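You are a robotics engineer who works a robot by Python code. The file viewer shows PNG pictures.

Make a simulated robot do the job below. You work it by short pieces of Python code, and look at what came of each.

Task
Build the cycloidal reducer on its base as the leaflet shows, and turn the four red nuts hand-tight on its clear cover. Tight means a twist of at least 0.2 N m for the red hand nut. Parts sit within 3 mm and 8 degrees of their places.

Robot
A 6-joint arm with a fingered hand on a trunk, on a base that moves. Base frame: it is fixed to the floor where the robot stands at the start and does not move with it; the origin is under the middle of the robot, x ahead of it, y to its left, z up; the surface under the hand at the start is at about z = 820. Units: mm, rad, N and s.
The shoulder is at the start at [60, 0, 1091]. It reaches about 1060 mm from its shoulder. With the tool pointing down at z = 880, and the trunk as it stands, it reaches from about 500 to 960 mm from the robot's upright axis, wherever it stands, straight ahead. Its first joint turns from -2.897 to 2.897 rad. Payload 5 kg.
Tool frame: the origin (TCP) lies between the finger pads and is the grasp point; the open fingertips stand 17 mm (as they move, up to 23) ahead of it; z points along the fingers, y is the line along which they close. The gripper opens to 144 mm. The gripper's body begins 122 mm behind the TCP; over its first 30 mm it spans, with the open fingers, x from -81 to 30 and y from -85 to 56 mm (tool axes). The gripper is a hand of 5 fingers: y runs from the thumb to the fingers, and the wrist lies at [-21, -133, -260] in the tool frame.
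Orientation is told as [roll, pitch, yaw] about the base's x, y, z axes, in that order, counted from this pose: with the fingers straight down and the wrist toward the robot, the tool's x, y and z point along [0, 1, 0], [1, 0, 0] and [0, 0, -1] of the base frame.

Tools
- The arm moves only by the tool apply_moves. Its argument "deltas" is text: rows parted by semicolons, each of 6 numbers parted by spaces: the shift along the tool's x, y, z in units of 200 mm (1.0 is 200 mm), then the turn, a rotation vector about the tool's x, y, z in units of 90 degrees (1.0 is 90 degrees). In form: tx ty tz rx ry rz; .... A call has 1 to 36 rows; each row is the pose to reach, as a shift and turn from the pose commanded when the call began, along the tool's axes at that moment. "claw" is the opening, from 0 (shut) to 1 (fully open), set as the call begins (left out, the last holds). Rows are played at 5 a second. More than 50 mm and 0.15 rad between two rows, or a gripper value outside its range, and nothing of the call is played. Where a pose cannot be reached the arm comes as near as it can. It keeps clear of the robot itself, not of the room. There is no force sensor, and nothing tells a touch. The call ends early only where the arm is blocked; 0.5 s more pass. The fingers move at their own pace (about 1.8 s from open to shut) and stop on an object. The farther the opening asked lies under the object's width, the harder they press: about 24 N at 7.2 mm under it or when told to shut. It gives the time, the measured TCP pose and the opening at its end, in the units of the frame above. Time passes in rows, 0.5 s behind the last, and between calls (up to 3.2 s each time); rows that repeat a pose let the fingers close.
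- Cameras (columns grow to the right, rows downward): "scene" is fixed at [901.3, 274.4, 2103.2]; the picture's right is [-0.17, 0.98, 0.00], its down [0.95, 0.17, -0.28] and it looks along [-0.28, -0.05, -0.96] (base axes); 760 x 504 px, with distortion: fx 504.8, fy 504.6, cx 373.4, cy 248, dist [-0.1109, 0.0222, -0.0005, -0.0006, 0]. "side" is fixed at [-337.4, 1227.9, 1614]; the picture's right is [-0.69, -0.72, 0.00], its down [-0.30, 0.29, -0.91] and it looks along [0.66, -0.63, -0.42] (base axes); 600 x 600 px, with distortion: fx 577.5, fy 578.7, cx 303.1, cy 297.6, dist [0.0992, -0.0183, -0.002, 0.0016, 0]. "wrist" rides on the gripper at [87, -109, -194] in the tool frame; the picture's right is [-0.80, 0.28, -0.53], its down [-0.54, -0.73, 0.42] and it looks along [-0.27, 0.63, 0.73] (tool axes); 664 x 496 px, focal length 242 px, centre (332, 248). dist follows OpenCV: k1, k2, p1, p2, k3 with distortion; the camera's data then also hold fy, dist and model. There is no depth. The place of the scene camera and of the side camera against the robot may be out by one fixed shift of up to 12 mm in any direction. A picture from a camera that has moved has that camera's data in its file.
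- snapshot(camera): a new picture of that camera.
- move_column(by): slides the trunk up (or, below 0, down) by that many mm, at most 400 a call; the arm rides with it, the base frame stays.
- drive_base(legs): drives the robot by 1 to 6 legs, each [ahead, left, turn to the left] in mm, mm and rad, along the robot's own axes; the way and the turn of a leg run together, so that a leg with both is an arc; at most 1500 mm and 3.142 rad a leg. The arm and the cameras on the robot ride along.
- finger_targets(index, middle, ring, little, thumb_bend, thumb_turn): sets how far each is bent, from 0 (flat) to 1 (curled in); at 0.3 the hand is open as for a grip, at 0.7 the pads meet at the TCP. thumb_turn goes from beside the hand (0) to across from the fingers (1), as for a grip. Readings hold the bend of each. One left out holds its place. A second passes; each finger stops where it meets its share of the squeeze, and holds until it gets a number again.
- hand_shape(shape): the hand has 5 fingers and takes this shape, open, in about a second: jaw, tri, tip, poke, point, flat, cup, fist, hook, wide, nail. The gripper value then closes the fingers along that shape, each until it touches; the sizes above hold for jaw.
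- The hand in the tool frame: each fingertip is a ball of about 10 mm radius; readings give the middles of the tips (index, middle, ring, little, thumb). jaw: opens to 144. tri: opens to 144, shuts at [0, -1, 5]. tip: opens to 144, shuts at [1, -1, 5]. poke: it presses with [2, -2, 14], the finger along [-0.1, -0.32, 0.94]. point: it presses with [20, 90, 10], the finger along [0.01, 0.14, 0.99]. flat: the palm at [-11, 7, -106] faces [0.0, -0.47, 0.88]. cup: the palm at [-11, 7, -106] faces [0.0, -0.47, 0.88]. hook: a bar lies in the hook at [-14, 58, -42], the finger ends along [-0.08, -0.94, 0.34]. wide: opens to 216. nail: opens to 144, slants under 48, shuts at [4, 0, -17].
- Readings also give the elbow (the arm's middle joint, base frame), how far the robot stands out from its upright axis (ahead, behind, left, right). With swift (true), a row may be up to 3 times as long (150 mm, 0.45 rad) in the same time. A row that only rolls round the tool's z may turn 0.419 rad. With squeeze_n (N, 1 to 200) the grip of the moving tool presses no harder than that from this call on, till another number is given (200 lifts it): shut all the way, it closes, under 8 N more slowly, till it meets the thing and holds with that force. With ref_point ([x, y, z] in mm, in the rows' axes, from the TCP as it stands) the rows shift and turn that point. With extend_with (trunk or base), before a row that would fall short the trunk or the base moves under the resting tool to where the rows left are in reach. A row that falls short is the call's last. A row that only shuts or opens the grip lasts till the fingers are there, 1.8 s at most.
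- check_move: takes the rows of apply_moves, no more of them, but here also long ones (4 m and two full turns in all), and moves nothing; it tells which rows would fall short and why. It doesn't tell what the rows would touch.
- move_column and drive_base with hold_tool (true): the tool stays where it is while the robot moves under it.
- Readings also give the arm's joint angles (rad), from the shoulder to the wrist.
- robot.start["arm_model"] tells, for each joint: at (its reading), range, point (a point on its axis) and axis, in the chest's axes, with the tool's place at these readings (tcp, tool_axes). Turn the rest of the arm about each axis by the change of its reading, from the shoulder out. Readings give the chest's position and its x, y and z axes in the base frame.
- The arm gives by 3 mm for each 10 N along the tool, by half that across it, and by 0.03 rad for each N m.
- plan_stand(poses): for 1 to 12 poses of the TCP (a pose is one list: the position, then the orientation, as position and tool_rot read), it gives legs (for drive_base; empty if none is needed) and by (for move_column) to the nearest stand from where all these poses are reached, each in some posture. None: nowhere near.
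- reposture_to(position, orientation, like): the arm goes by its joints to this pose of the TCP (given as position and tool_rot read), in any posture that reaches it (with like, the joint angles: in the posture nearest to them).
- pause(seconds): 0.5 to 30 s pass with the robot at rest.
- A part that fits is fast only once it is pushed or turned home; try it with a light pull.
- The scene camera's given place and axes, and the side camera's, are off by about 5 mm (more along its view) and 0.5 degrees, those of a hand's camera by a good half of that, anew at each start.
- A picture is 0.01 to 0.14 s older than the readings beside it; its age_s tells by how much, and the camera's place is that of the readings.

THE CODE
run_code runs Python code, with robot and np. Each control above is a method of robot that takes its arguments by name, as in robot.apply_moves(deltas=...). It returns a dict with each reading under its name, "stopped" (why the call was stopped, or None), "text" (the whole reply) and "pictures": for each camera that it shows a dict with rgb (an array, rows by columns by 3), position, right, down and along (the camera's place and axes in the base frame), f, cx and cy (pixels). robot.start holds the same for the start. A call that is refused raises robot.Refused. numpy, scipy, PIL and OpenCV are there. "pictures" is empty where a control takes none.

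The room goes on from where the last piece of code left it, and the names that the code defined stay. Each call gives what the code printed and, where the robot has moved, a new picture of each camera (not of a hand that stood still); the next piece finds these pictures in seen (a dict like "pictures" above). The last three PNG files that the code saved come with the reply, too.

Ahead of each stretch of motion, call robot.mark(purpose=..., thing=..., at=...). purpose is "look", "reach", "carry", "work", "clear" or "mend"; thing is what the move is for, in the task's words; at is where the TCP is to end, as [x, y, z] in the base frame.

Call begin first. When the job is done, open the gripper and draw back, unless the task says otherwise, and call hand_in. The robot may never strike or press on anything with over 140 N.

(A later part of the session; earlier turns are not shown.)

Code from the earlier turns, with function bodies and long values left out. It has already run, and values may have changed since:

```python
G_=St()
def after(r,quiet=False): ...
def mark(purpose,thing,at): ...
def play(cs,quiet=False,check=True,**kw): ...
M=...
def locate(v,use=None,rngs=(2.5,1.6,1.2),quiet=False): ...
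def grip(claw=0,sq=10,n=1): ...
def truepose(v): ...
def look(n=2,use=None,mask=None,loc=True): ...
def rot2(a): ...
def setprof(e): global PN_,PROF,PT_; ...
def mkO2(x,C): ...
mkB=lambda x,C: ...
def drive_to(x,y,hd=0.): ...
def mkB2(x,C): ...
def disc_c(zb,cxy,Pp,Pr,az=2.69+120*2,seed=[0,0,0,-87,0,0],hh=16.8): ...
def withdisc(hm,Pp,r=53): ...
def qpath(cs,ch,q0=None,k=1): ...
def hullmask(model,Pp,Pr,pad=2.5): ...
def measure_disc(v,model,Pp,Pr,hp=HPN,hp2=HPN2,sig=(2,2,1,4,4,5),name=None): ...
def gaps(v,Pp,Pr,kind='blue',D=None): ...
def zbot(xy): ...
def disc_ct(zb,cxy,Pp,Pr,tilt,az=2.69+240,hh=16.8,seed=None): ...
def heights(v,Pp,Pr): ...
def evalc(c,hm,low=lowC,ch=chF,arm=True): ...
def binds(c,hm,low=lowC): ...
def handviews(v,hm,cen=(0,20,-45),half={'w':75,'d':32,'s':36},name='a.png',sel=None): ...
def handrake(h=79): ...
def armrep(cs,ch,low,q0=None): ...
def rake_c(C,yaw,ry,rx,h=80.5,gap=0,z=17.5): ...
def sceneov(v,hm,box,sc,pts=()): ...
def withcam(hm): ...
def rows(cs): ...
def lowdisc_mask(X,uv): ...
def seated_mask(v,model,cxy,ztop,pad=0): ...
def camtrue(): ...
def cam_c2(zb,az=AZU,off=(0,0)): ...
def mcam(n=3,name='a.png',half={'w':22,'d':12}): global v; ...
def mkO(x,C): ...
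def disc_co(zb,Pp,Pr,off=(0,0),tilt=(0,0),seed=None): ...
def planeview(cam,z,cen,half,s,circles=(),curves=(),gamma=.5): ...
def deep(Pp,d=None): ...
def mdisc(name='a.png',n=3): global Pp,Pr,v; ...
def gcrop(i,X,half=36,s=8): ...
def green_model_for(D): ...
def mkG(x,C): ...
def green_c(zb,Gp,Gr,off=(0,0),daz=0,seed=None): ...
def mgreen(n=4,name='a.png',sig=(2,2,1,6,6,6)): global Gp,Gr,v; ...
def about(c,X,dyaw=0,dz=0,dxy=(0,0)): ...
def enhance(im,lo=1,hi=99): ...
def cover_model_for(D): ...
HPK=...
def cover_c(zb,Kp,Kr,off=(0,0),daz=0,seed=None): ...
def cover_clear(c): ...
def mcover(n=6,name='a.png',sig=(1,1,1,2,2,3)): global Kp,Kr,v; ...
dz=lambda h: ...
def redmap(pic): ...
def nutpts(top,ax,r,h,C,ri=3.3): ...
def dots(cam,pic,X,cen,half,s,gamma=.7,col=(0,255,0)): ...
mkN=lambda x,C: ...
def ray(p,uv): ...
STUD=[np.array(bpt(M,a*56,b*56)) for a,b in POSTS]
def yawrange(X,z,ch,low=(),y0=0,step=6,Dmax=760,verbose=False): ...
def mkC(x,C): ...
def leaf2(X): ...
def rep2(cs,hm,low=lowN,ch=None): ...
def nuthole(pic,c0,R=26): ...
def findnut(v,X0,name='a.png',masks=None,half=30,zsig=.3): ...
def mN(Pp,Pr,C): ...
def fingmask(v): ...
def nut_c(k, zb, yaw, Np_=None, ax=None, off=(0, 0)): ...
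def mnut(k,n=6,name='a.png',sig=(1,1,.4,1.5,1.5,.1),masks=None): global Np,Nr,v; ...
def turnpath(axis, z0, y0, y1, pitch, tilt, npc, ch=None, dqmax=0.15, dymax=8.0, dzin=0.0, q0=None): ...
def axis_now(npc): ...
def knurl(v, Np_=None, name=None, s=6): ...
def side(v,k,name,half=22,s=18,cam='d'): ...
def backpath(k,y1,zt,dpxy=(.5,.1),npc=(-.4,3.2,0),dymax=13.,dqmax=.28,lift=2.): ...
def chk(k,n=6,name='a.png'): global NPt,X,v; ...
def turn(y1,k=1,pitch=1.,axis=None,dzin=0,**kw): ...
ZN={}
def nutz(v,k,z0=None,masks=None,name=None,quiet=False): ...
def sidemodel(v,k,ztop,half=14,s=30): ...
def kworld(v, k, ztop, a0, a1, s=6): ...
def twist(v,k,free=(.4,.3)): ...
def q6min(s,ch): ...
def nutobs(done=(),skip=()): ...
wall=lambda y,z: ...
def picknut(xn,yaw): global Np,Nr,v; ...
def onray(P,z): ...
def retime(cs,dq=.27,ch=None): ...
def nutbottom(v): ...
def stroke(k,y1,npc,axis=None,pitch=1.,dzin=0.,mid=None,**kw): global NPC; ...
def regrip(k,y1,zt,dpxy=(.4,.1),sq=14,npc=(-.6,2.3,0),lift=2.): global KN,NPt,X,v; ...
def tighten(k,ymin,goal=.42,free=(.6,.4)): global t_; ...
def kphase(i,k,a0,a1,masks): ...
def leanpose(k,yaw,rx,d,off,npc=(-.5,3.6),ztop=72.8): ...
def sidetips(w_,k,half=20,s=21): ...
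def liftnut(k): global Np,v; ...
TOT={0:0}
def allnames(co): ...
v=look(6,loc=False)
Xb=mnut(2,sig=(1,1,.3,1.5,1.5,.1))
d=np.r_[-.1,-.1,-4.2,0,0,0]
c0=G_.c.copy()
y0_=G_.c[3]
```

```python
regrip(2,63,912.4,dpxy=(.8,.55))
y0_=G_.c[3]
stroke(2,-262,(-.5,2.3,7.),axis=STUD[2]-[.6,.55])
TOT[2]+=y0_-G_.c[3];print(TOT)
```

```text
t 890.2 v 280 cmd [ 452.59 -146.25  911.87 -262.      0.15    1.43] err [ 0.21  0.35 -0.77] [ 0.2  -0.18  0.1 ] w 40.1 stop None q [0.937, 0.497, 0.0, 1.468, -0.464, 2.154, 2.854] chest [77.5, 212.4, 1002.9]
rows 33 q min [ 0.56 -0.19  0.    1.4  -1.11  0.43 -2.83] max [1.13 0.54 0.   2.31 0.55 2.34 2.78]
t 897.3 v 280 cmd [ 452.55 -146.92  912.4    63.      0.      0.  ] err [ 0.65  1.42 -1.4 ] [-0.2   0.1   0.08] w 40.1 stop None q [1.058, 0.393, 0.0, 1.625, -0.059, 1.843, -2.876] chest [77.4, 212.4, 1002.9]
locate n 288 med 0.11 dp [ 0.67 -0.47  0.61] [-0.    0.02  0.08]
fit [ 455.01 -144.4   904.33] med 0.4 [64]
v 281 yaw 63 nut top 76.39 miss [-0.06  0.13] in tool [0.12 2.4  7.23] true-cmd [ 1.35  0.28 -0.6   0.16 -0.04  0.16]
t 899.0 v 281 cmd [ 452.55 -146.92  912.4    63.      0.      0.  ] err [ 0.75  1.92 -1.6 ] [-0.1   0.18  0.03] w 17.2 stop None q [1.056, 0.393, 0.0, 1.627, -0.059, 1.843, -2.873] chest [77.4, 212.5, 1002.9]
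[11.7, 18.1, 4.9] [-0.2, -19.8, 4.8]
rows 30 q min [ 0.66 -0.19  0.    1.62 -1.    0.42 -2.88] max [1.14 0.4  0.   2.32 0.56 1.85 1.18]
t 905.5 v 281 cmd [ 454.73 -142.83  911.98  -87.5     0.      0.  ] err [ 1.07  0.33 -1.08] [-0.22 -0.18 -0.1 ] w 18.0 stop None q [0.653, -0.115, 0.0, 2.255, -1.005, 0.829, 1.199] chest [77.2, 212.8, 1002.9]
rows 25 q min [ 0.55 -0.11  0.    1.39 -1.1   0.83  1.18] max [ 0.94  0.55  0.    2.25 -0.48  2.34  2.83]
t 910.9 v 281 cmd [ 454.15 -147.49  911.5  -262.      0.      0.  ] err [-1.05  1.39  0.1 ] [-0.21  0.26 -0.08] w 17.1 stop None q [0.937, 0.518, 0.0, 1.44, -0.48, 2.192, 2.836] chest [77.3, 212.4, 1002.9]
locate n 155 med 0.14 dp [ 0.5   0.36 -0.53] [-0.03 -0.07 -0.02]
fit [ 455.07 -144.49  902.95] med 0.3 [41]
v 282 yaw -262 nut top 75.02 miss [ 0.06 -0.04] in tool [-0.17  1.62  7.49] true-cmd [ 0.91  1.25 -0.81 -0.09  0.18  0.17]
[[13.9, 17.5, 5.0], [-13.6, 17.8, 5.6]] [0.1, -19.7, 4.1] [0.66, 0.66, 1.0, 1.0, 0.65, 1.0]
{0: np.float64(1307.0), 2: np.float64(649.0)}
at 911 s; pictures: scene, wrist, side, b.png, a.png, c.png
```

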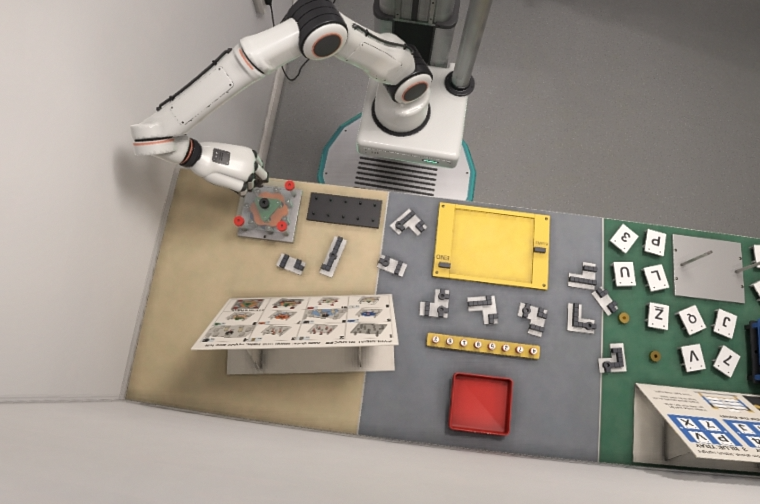

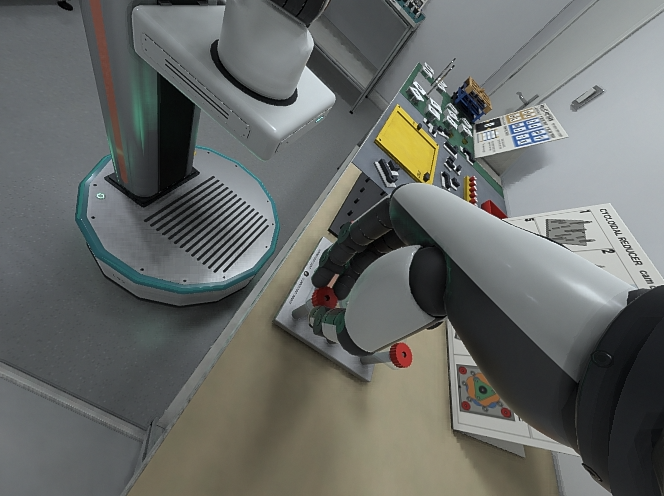

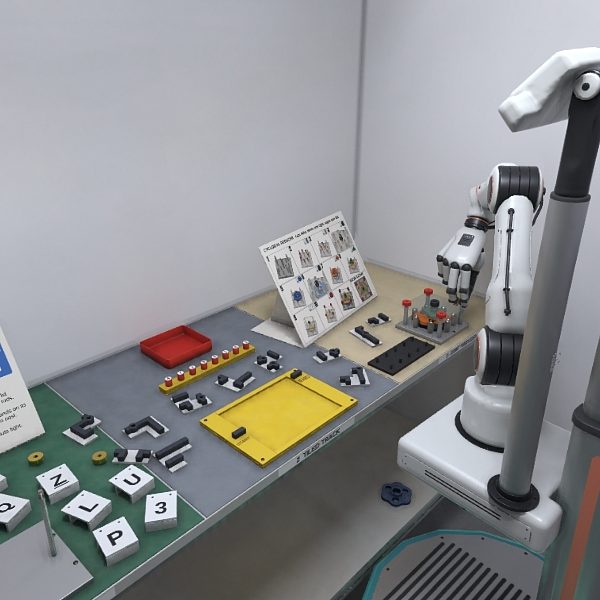

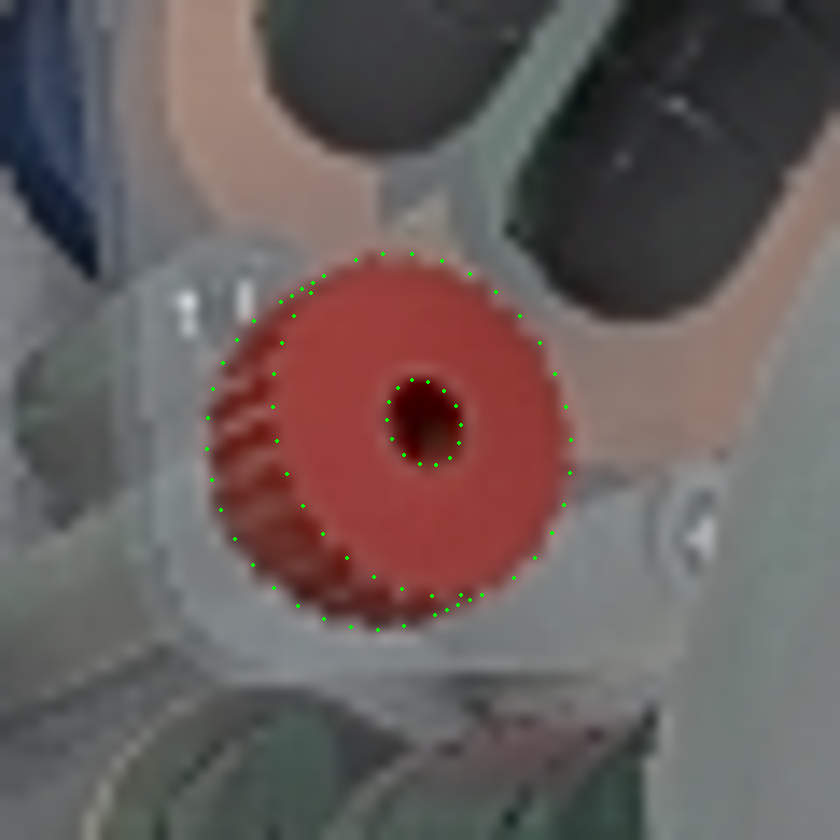

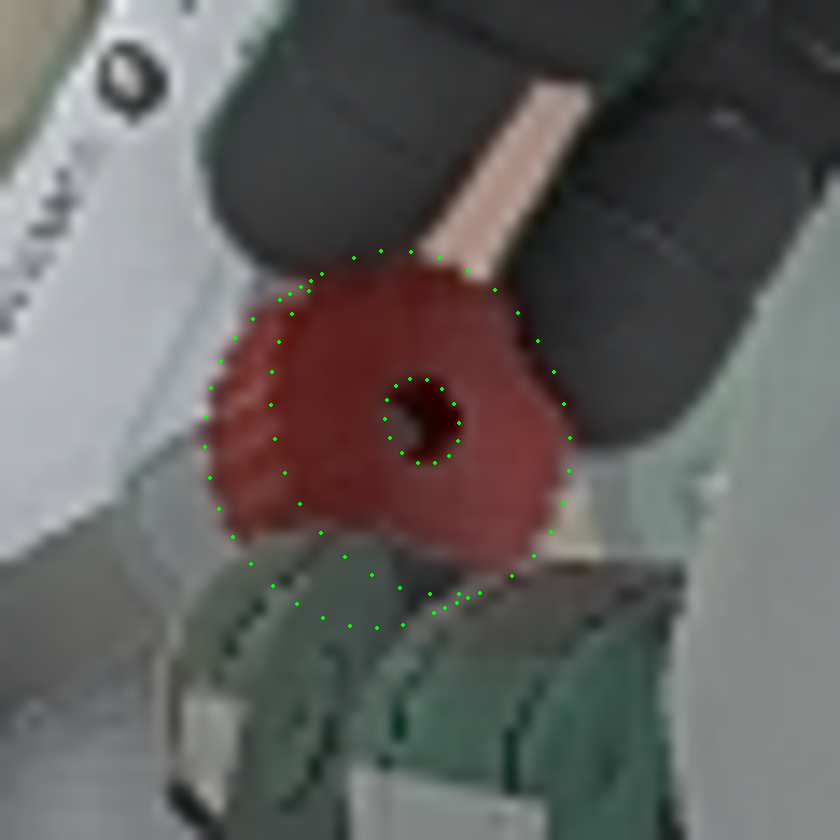

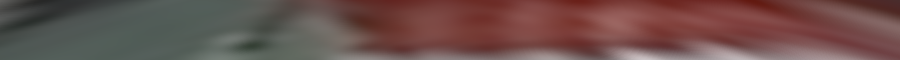

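```python
regrip(2,63,911.3,dpxy=(1.0,.5))
y0_=G_.c[3]
stroke(2,-262,(-.5,2.3,7.),axis=STUD[2]-[.7,.55],pitch=.9)
TOT[2]+=y0_-G_.c[3];print(TOT)
```

```text
t 912.4 v 282 cmd [ 454.15 -147.49  911.5  -262.      0.      0.  ] err [-0.45  0.49 -1.6 ] [-0.15  0.21  0.15] w 41.6 stop None q [0.939, 0.52, 0.0, 1.436, -0.483, 2.196, 2.831] chest [77.6, 212.3, 1002.9]
rows 33 q min [ 0.56 -0.19  0.    1.4  -1.11  0.42 -2.83] max [1.13 0.54 0.   2.31 0.56 2.33 2.78]
t 919.5 v 282 cmd [ 452.35 -146.87  911.3    63.      0.      0.  ] err [-0.35  0.07  0.7 ] [ 0.26 -0.13  0.03] w 41.6 stop None q [1.061, 0.398, 0.0, 1.623, -0.056, 1.85, -2.88] chest [77.4, 212.4, 1002.9]
locate n 291 med 0.11 dp [1.   0.21 0.42] [-0.    0.05  0.01]
fit [ 455.15 -144.52  903.37] med 0.35 [62]
v 283 yaw 63 nut top 75.53 miss [ 0.01 -0.03] in tool [-0.06  2.29  7.86] true-cmd [ 1.48  0.19  0.25 -0.04  0.07 -0.34]
t 921.4 v 283 cmd [ 452.35 -146.87  911.3    63.      0.      0.  ] err [-0.45  0.37  0.5 ] [ 0.39  0.12 -0.2 ] w 13.6 stop None q [1.061, 0.398, 0.0, 1.623, -0.056, 1.848, -2.876] chest [77.4, 212.5, 1002.9]
[13.2, 16.0, 5.6] [-0.2, -18.9, 4.5]
rows 30 q min [ 0.66 -0.19  0.    1.62 -1.    0.42 -2.88] max [1.14 0.4  0.   2.32 0.56 1.85 1.19]
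t 927.7 v 283 cmd [ 454.63 -142.83  910.92  -87.5     0.      0.  ] err [-1.33  0.83 -0.52] [-0.1  -0.29  0.01] w 13.8 stop None q [0.656, -0.115, 0.0, 2.257, -1.0, 0.824, 1.196] chest [77.3, 212.8, 1002.9]
rows 25 q min [ 0.55 -0.11  0.    1.39 -1.1   0.83  1.19] max [ 0.94  0.55  0.    2.25 -0.48  2.33  2.83]
t 932.9 v 283 cmd [ 454.05 -147.49  910.49 -262.      0.      0.  ] err [-0.95  1.99 -1.39] [ 0.21  0.55 -0.08] w 14.7 stop None q [0.939, 0.527, 0.0, 1.433, -0.489, 2.204, 2.826] chest [77.5, 212.4, 1002.9]
locate n 155 med 0.14 dp [0.58 0.23 0.31] [-0.03 -0.14  0.19]
fit [ 455.07 -144.44  902.01] med 0.32 [40]
v 284 yaw -262 nut top 74.13 miss [ 0.04 -0.02] in tool [-0.43  2.14  7.48] true-cmd [ 0.85  0.67 -0.71  0.19  0.32 -0.23]
[[13.5, 14.3, 6.4], [-11.8, 17.4, 4.8]] [0.0, -18.7, 4.2] [0.67, 0.66, 1.0, 1.0, 0.65, 1.0]
{0: np.float64(1307.0), 2: np.float64(974.0)}
at 933 s; pictures: scene, wrist, side, b.png, a.png, c.png
```

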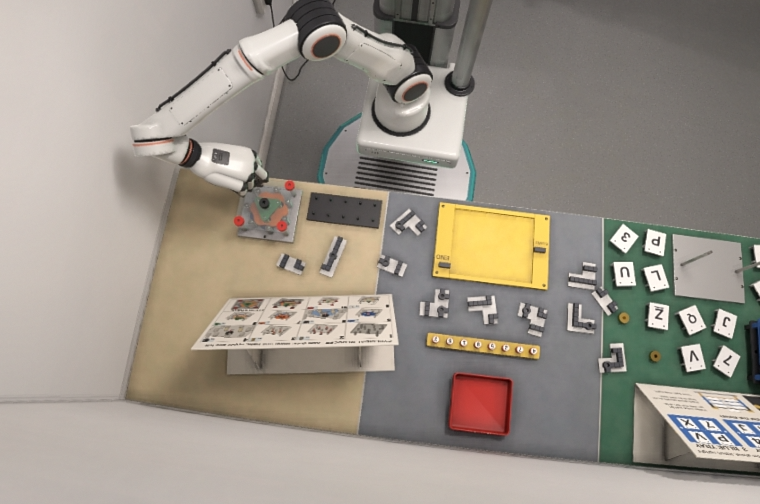

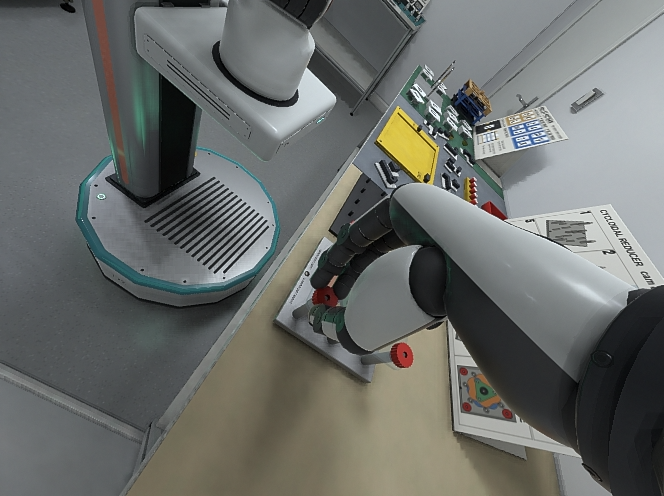

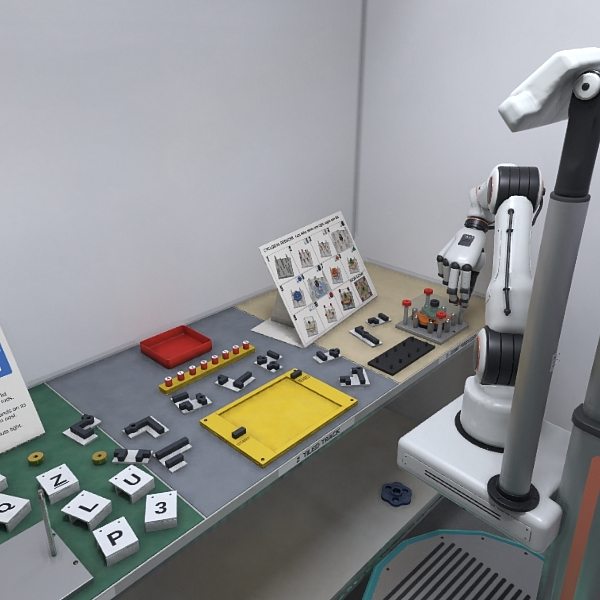

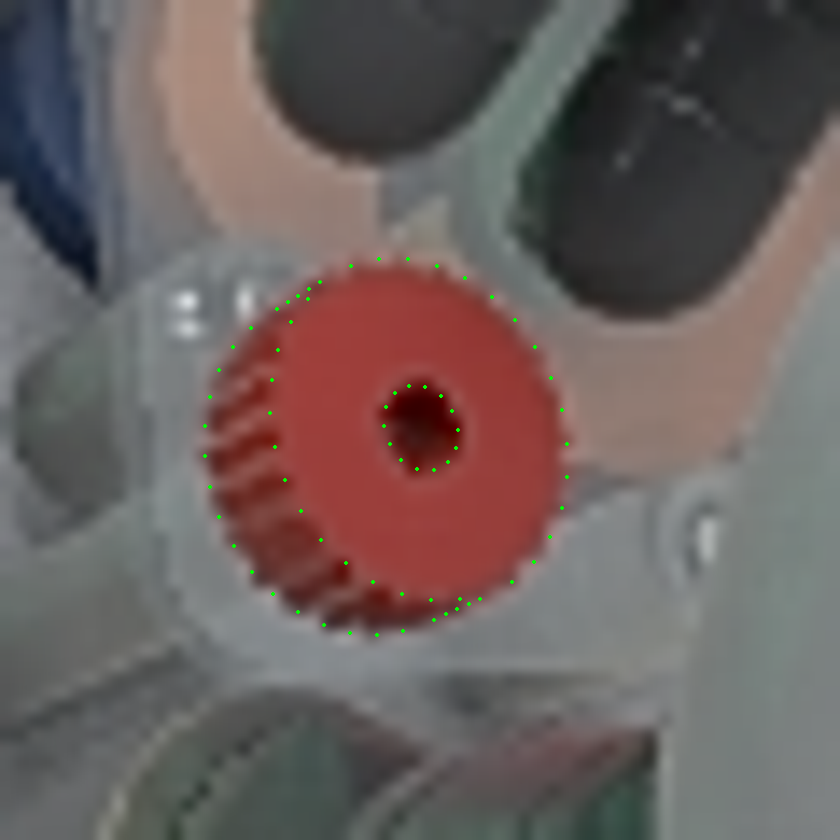

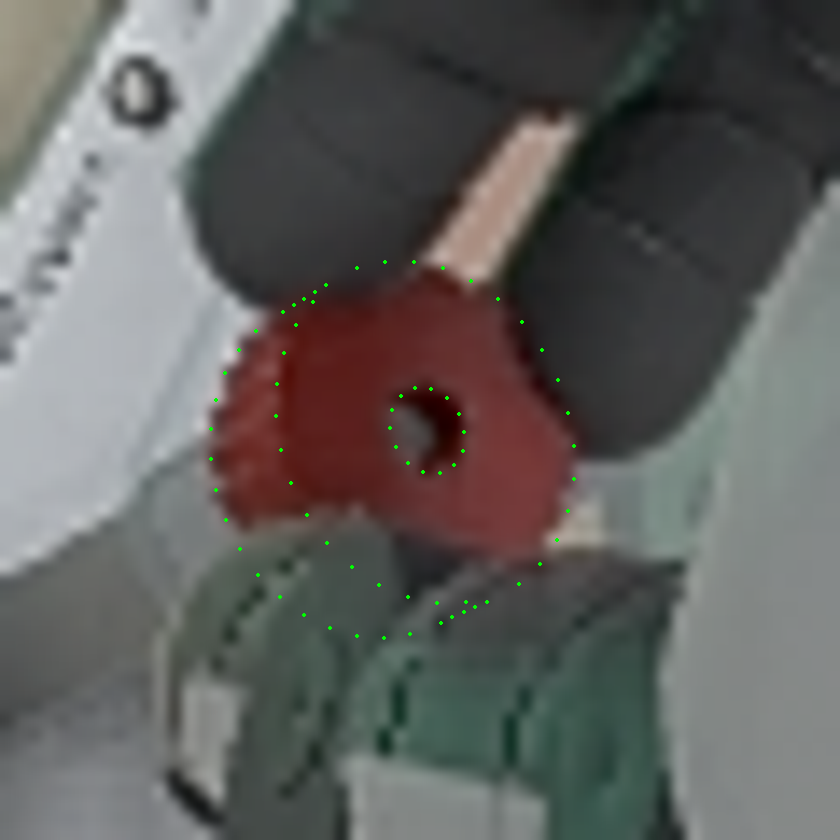

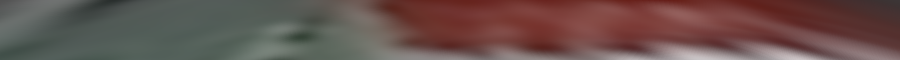

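```python
regrip(2,63,910.2,dpxy=(1.1,.4))
y0_=G_.c[3]
stroke(2,-256,(-.5,2.3,7.),axis=STUD[2]-[.7,.55],pitch=.6)
TOT[2]+=y0_-G_.c[3];print(TOT,truepose(v)[0][2]-M['bz'])
```

```text
t 934.6 v 284 cmd [ 454.05 -147.49  910.49 -262.      0.      0.  ] err [-0.05 -0.71 -0.29] [0.24 0.32 0.21] w 41.5 stop None q [0.939, 0.525, 0.0, 1.435, -0.489, 2.201, 2.824] chest [77.5, 212.3, 1002.9]
rows 34 q min [ 0.56 -0.18  0.    1.4  -1.11  0.42 -2.83] max [1.13 0.54 0.   2.32 0.56 2.33 2.78]
t 941.9 v 284 cmd [ 452.25 -146.77  910.2    63.      0.      0.  ] err [-0.15  0.37 -1.  ] [-0.   -0.13  0.03] w 41.5 stop None q [1.059, 0.396, 0.0, 1.627, -0.056, 1.841, -2.878] chest [77.3, 212.4, 1002.9]
locate n 287 med 0.1 dp [0.24 0.19 1.34] [0.02 0.   0.02]
fit [ 455.07 -144.45  902.54] med 0.28 [62]
v 285 yaw 63 nut top 74.64 miss [-0.03  0.06] in tool [-0.4   2.67  7.32] true-cmd [ 1.08  0.03 -0.08  0.07 -0.04 -0.08]
t 943.6 v 285 cmd [ 452.25 -146.77  910.2    63.      0.      0.  ] err [-0.45  0.57 -1.3 ] [-0.02  0.08 -0.15] w 19.4 stop None q [1.059, 0.396, 0.0, 1.628, -0.056, 1.841, -2.875] chest [77.4, 212.4, 1002.9]
[11.9, 17.8, 4.5] [0.7, -19.9, 4.0]
rows 30 q min [ 0.67 -0.19  0.    1.62 -0.97  0.41 -2.88] max [1.14 0.4  0.   2.32 0.57 1.84 1.14]
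t 950.1 v 285 cmd [ 454.5  -142.81  909.95  -84.5     0.      0.  ] err [ 0.4   0.11 -1.45] [ 0.01 -0.11 -0.01] w 17.4 stop None q [0.668, -0.124, 0.0, 2.267, -0.977, 0.778, 1.147] chest [76.5, 212.9, 1003.7]
rows 25 q min [ 0.55 -0.12  0.    1.39 -1.1   0.78  1.14] max [ 0.92  0.56  0.    2.26 -0.55  2.33  2.73]
t 955.3 v 285 cmd [ 454.3  -147.5   909.67 -256.      0.      0.  ] err [-1.6  -0.1  -1.57] [ 0.12 -0.03 -0.35] w 17.2 stop None q [0.92, 0.536, 0.0, 1.421, -0.548, 2.234, 2.733] chest [76.8, 212.8, 1003.2]
locate n 142 med 0.12 dp [ 0.7  -0.25 -0.11] [-0.05 -0.06  0.1 ]
fit [ 454.81 -144.48  900.91] med 0.42 [41]
v 286 yaw -256 nut top 72.82 miss [-0.14  0.06] in tool [-0.6   3.01  7.24] true-cmd [ 0.61 -0.11 -1.44 -0.21 -0.06 -0.06]
[[11.9, 17.8, 4.5], [-11.8, 19.6, 4.9]] [0.0, -18.1, 3.5] [0.66, 0.65, 1.0, 1.0, 0.65, 1.0]
{0: np.float64(1307.0), 2: np.float64(1293.0)} 80.05740323608984
at 955 s; pictures: scene, wrist, side, b.png, a.png, c.png
```

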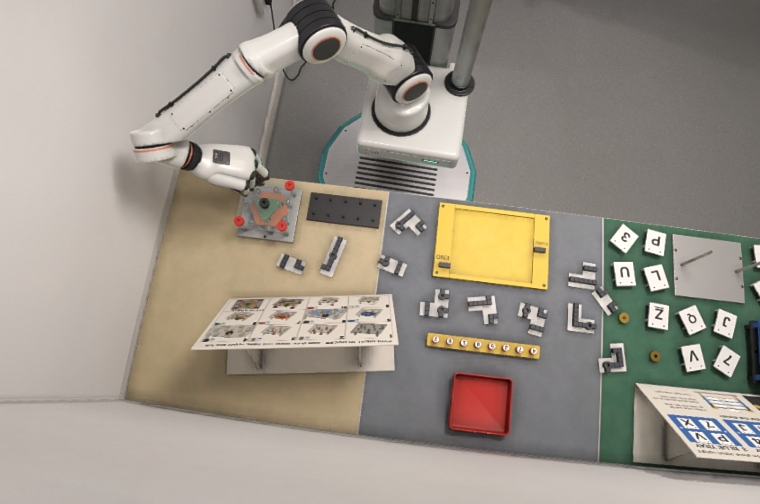

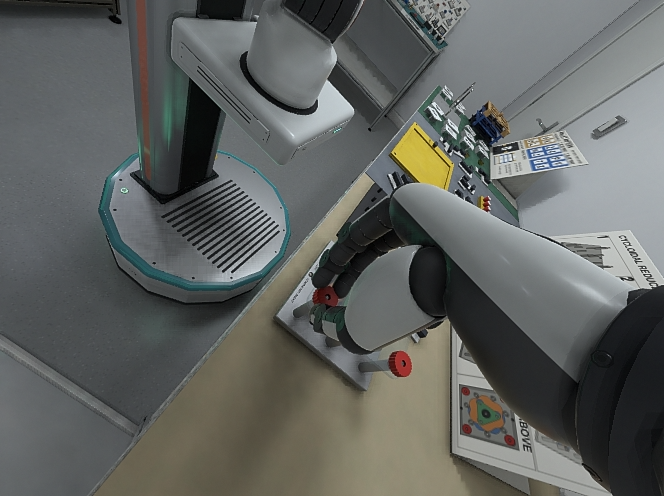

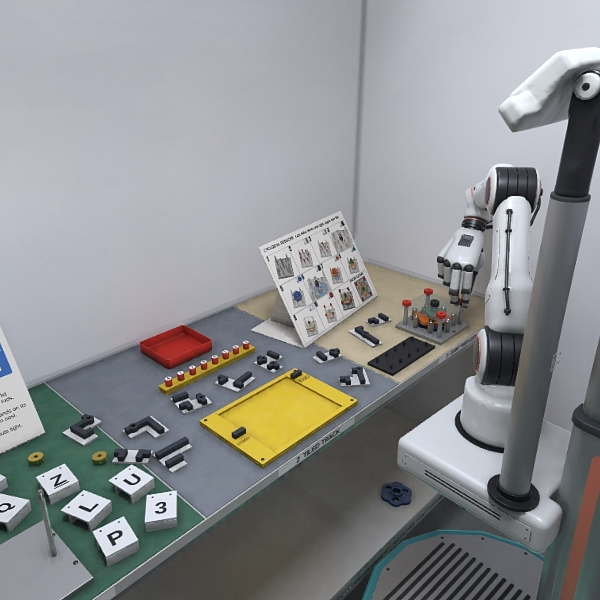

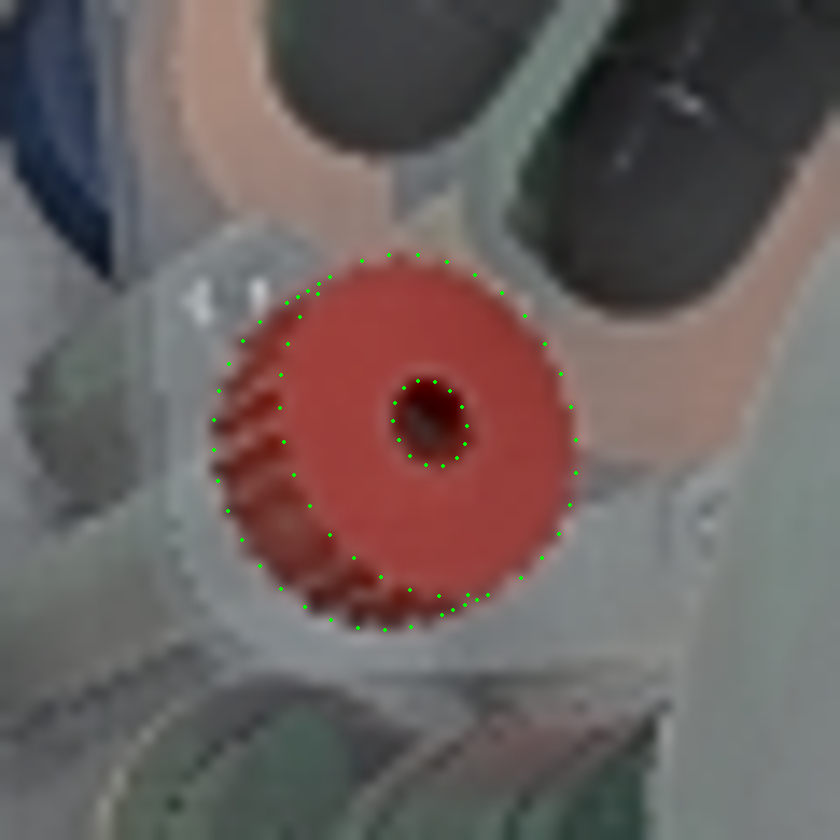

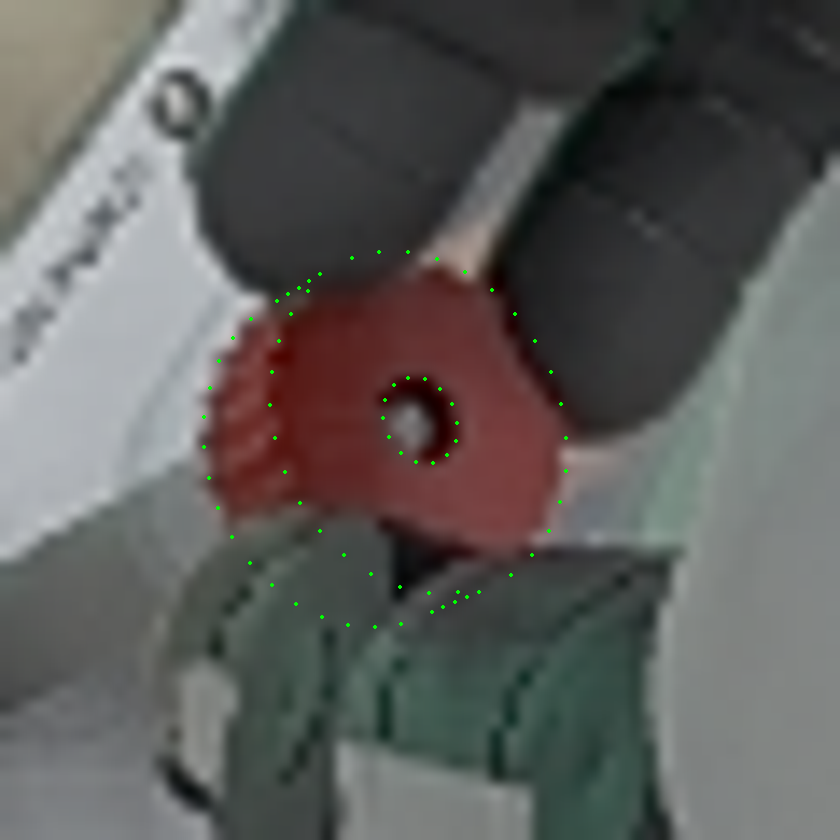

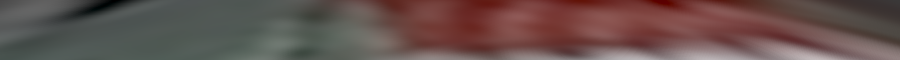

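```python
regrip(2,63,909.5,dpxy=(1.1,.3),sq=24,npc=(-.4,3.1,0))
chk(2);print(truepose(v)[0][2]-M['bz'])
```

```text
t 956.9 v 286 cmd [ 454.3  -147.5   909.67 -256.      0.      0.  ] err [-0.2  -0.   -0.67] [-0.07 -0.19 -0.01] w 40.9 stop None q [0.92, 0.534, 0.0, 1.424, -0.546, 2.229, 2.731] chest [77.2, 212.9, 1003.2]
rows 33 q min [ 0.56 -0.18  0.    1.4  -1.1   0.42 -2.83] max [1.13 0.54 0.   2.32 0.56 2.33 2.68]
t 964.0 v 286 cmd [ 452.06 -147.48  909.5    63.      0.      0.  ] err [-1.26  1.38 -1.6 ] [ 0.18 -0.16  0.03] w 41.1 stop None q [1.061, 0.398, 0.0, 1.628, -0.054, 1.841, -2.88] chest [77.0, 212.9, 1003.2]
locate n 281 med 0.11 dp [ 0.37 -0.22  0.48] [ 0.03  0.09 -0.02]
fit [ 455.09 -144.44  901.53] med 0.24 [63]
v 287 yaw 63 nut top 73.67 miss [-0.03  0.06] in tool [-0.88  3.16  6.76] true-cmd [ 0.62  0.51 -0.91 -0.06  0.11 -0.2 ]
t 966.3 v 287 cmd [ 452.06 -147.48  909.5    63.      0.      0.  ] err [-1.36  1.48 -1.1 ] [ 0.21  0.02 -0.09] w 5.9 stop None q [1.061, 0.398, 0.0, 1.627, -0.056, 1.843, -2.878] chest [77.0, 213.0, 1003.2]
[13.0, 10.0, 5.9] [-1.2, -14.1, 2.9]
locate n 293 med 0.12 dp [ 0.58 -0.17  0.94] [0.04 0.02 0.03]
fit [ 454.96 -144.53  902.03] med 0.31 [31]
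v 288 yaw 63 nut top 73.94 miss [-0.02  0.04] in tool [-0.96  3.05  7.34] true-cmd [ 0.61  0.6  -0.06 -0.09  0.16 -0.24]
[[13.0, 10.0, 5.9], [-12.6, 12.8, 5.5]] [-1.2, -14.1, 2.9] [0.69, 0.68, 0.98, 1.0, 0.67, 1.0]
81.27375734534849
at 966 s; pictures: scene, wrist, side, b.png, a.png, c.png
```

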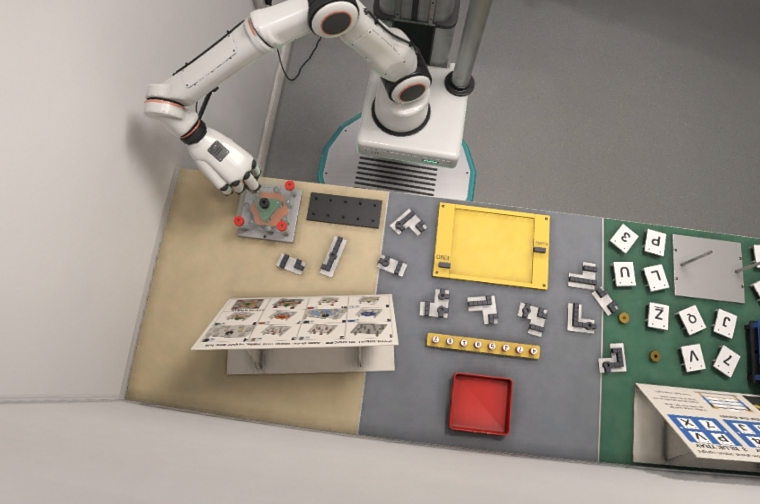

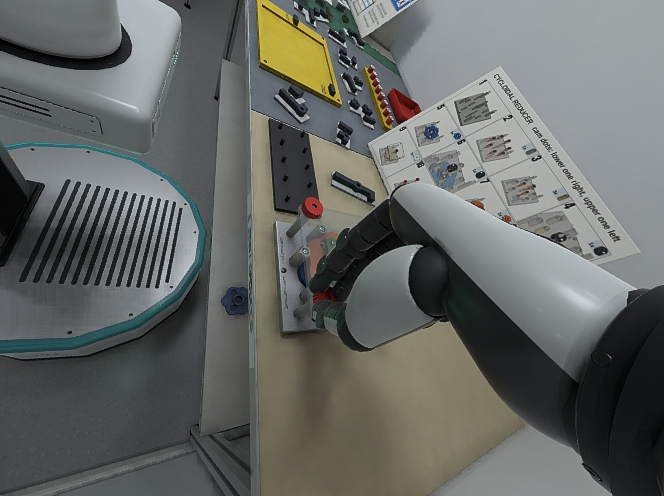

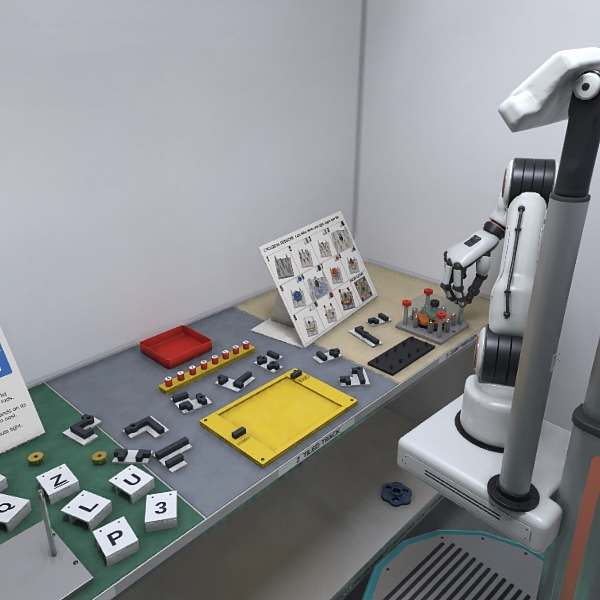

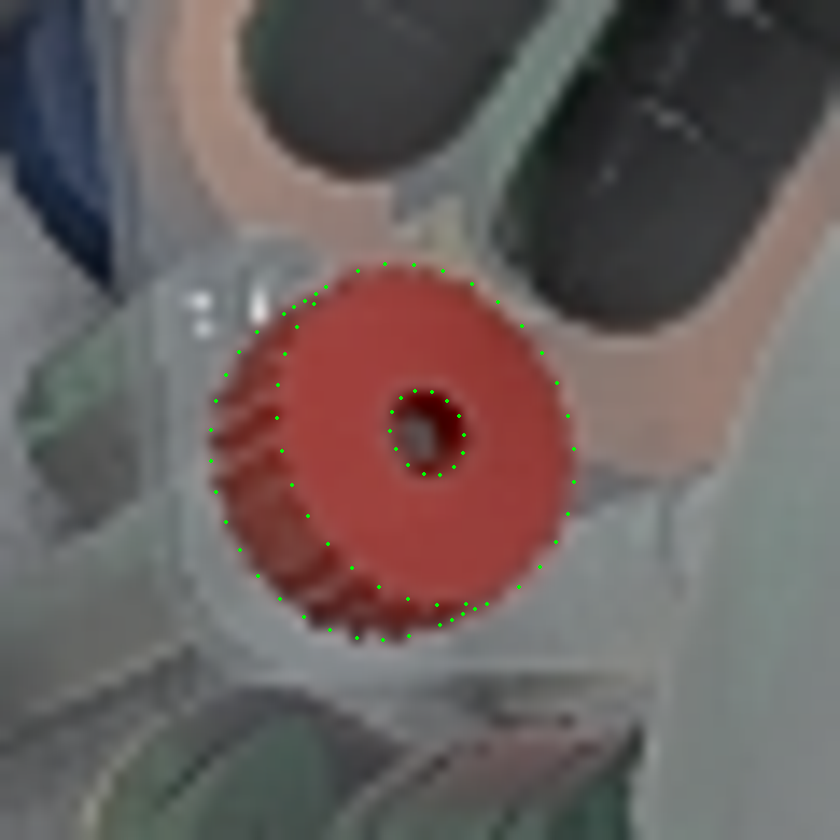

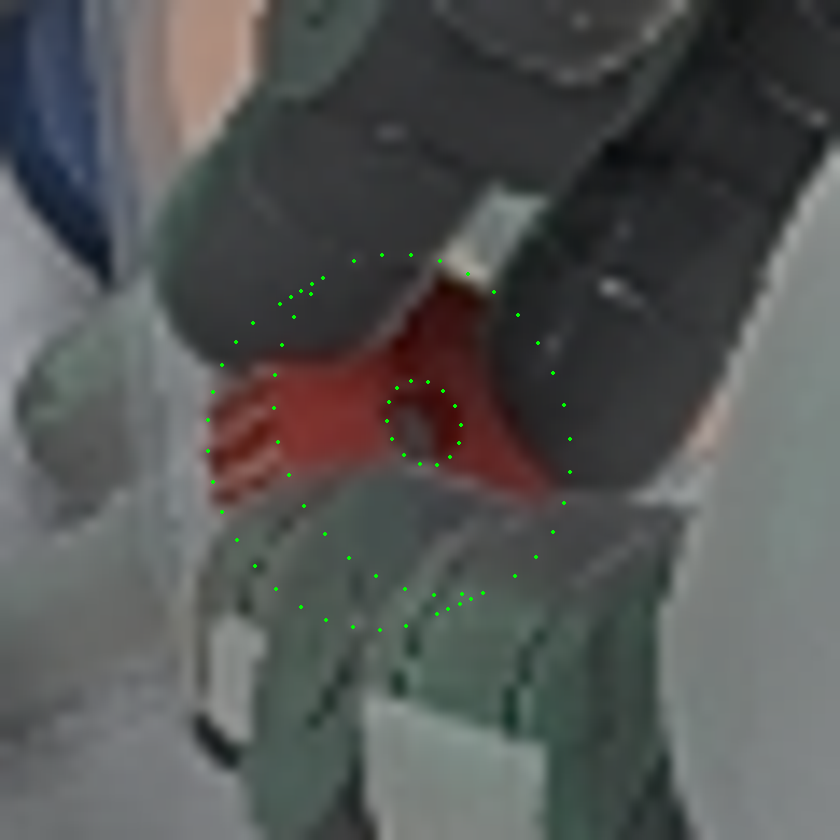

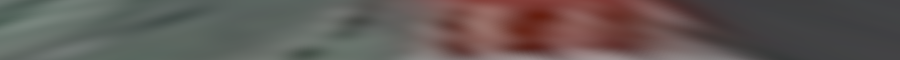

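```python
NPC=np.array([-.6,3.2,7.]);y5=G_.c[3]
mark('work','red nut',G_.c)
turn(-100,k=2,pitch=.4,axis=STUD[2]-[.7,.5],dzin=-.3);t_=twist(v,2,(.7,.5));print('total',TOT[2]+y5-G_.c[3],truepose(v)[0][2]-M['bz'])
```

```text
rows 35 q min [ 0.6  -0.18  0.    1.62 -1.07  0.41 -2.88] max [1.14 0.4  0.   2.33 0.57 1.84 1.36]
t 973.8 v 288 cmd [ 455.37 -142.05  909.02 -100.      0.      0.  ] err [0.03 0.05 1.28] [ 0.06 -0.3   0.08] w 3.1 stop None q [0.604, -0.051, 0.0, 2.189, -1.063, 1.021, 1.353] chest [76.7, 213.2, 1003.2]
locate n 299 med 0.2 dp [0.04 0.3  0.61] [ 0.   -0.03  0.  ]
fit [ 454.91 -144.73  901.67] med 0.38 [33]
v 289 yaw -100 nut top 73.64 miss [ 0.06 -0.06] in tool [-0.72  3.5   9.6 ] true-cmd [0.88 0.7  2.41 0.08 0.24 0.14]
[[13.0, 10.0, 5.9], [-12.4, 14.8, 7.3]] [-3.7, -12.9, 2.5] [0.69, 0.67, 1.0, 1.0, 0.67, 1.0]
lag 0.08 deg -> 0.04 Nm at TCP, side force [-1. -1.] net clockwise twist on the nut 0.04
total 1456.0 83.25686368838058
at 974 s; pictures: scene, wrist, side, a.png, c.png
```

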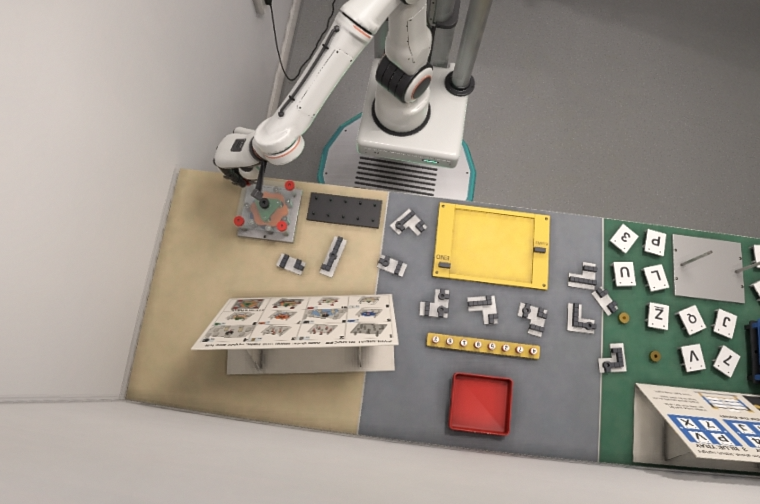

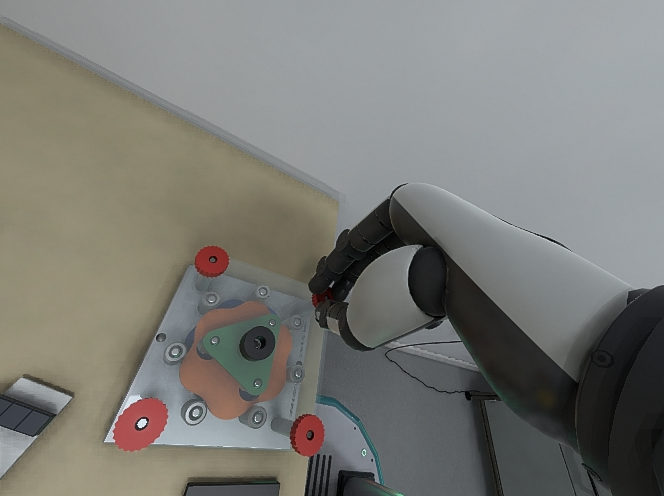

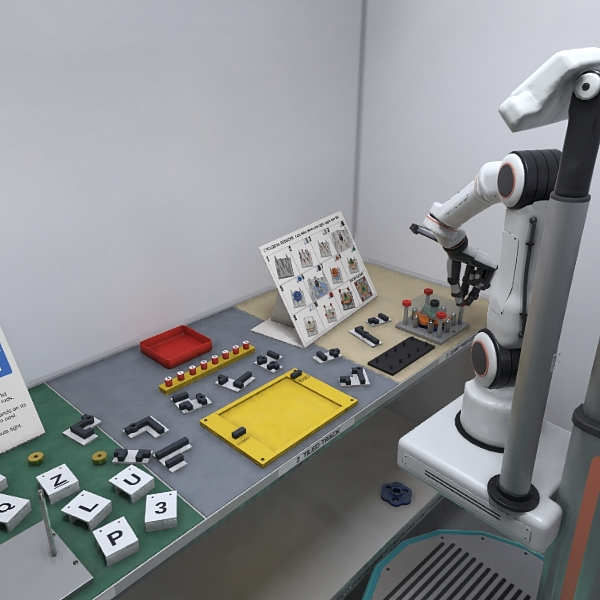

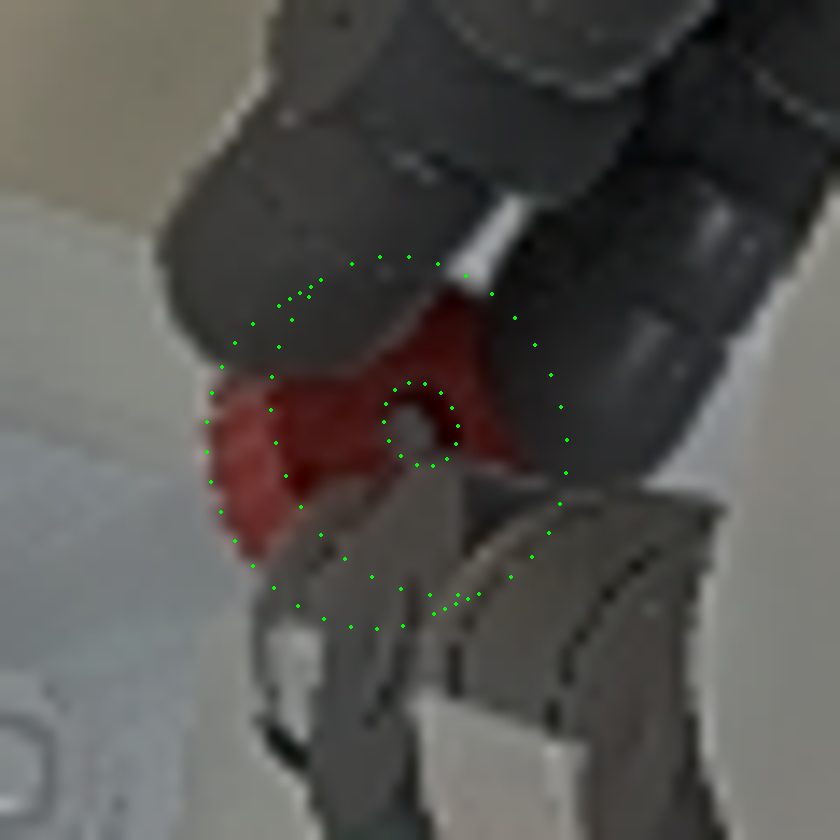

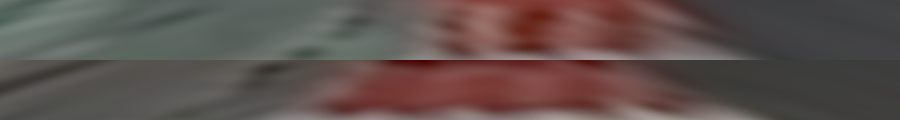

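```python
TOT[2]+=y5-G_.c[3]
mark('mend','red nut',G_.c);r=robot.apply_moves(deltas='0 0 0 0 0 0',claw=38/144);after(r)
v=look(6,loc=False);v['mask']=[HPK];locate(v);X,NPt=nutz(v,2,masks=[HPK],name='b.png');print(truepose(v)[0][2]-M['bz'],G_.st['fingertips'])
```

```text
t 975.8 v 289 cmd [ 455.37 -142.05  909.02 -100.      0.      0.  ] err [0.23 1.95 0.08] [ 0.28 -0.05  0.02] w 38.8 stop None q [0.602, -0.049, 0.0, 2.192, -1.061, 1.019, 1.356] chest [76.4, 213.0, 1003.0]
locate n 297 med 0.21 dp [ 0.03 -0.06  0.77] [-0.01 -0.   -0.01]
fit [ 454.86 -144.73  901.44] med 0.36 [57]
v 290 yaw -100 nut top 73.47 miss [ 0.04 -0.04] in tool [-0.07  5.11  7.7 ] true-cmd [0.52 2.4  0.34 0.01 0.06 0.3 ]
81.1927341335637 [[12.3, 28.4, 5.4], [-13.2, 28.6, 5.7], [-34.1, -10.7, -78.9], [-51.7, -11.0, -87.1], [-0.8, -31.2, 3.7]]
at 976 s; pictures: scene, wrist, side, b.png
```

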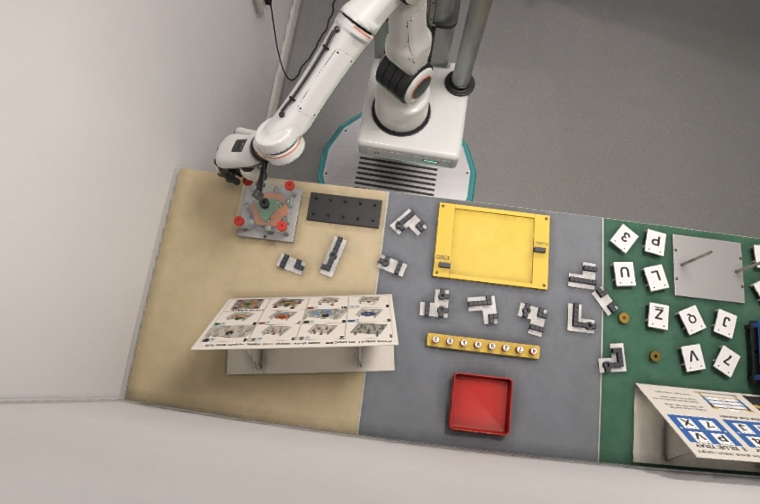

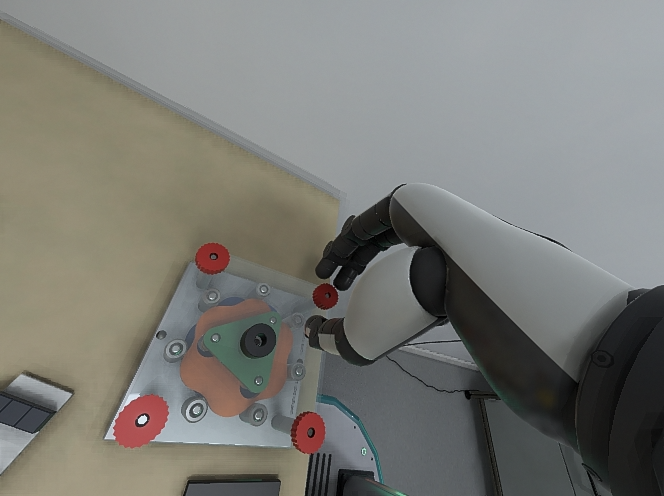

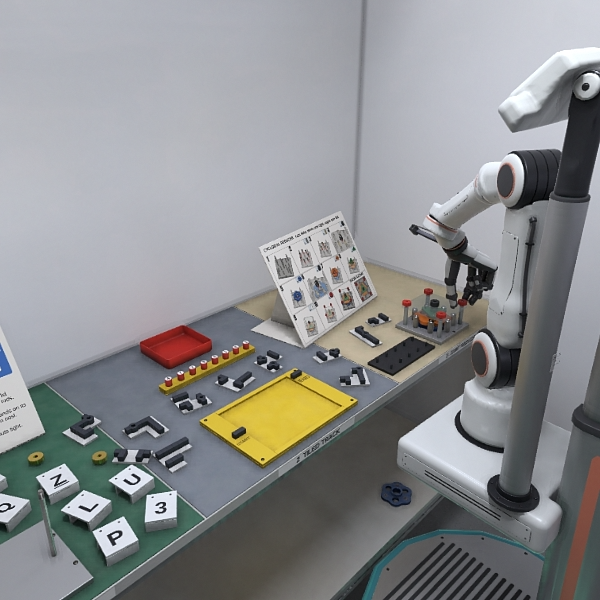

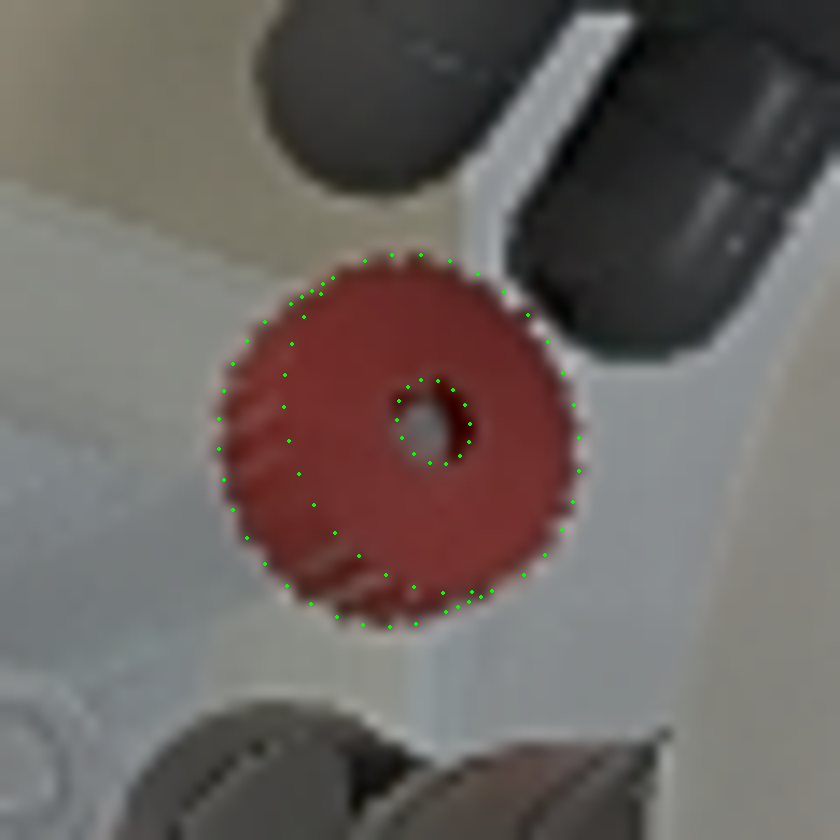

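```python
p,R=truepose(v);dd=R@(NPt-np.array([.3,3.0,7.1]));print(dd)
c0=G_.c.copy();d=np.r_[dd[:2]*.8,dd[2],0,0,0]
mark('mend','red nut',c0+d);play([c0+d*.6,c0+d])
v=look(6,loc=False);v['mask']=[HPK];locate(v);X,NPt=nutz(v,2,masks=[HPK],name='b.png');print(truepose(v)[0][2]-M['bz'])
if -.4<NPt[0]<1.2 and 1.8<NPt[1]<4.3 and 6.5<NPt[2]<7.6:
    mark('work','red nut',G_.c);grip(0,16,1);KN=[];chk(2);print(truepose(v)[0][2]-M['bz'])
```

```text
[-0.72 -2.01 -0.61]
t 976.3 v 290 cmd [ 454.79 -143.66  908.41 -100.      0.      0.  ] err [0.71 2.16 0.59] [0.29 0.01 0.02] w 38.9 stop None q [0.606, -0.047, 0.0, 2.19, -1.059, 1.016, 1.353] chest [76.4, 213.0, 1003.0]
locate n 292 med 0.2 dp [0.45 0.09 0.71] [-0.01 -0.02 -0.01]
fit [ 454.88 -144.74  901.48] med 0.36 [59]
v 291 yaw -100 nut top 73.50 miss [ 0.05 -0.05] in tool [0.06 3.72 7.69] true-cmd [0.75 2.64 0.97 0.02 0.02 0.35]
81.21041879151619
at 976 s; pictures: scene, wrist, side, b.png
```

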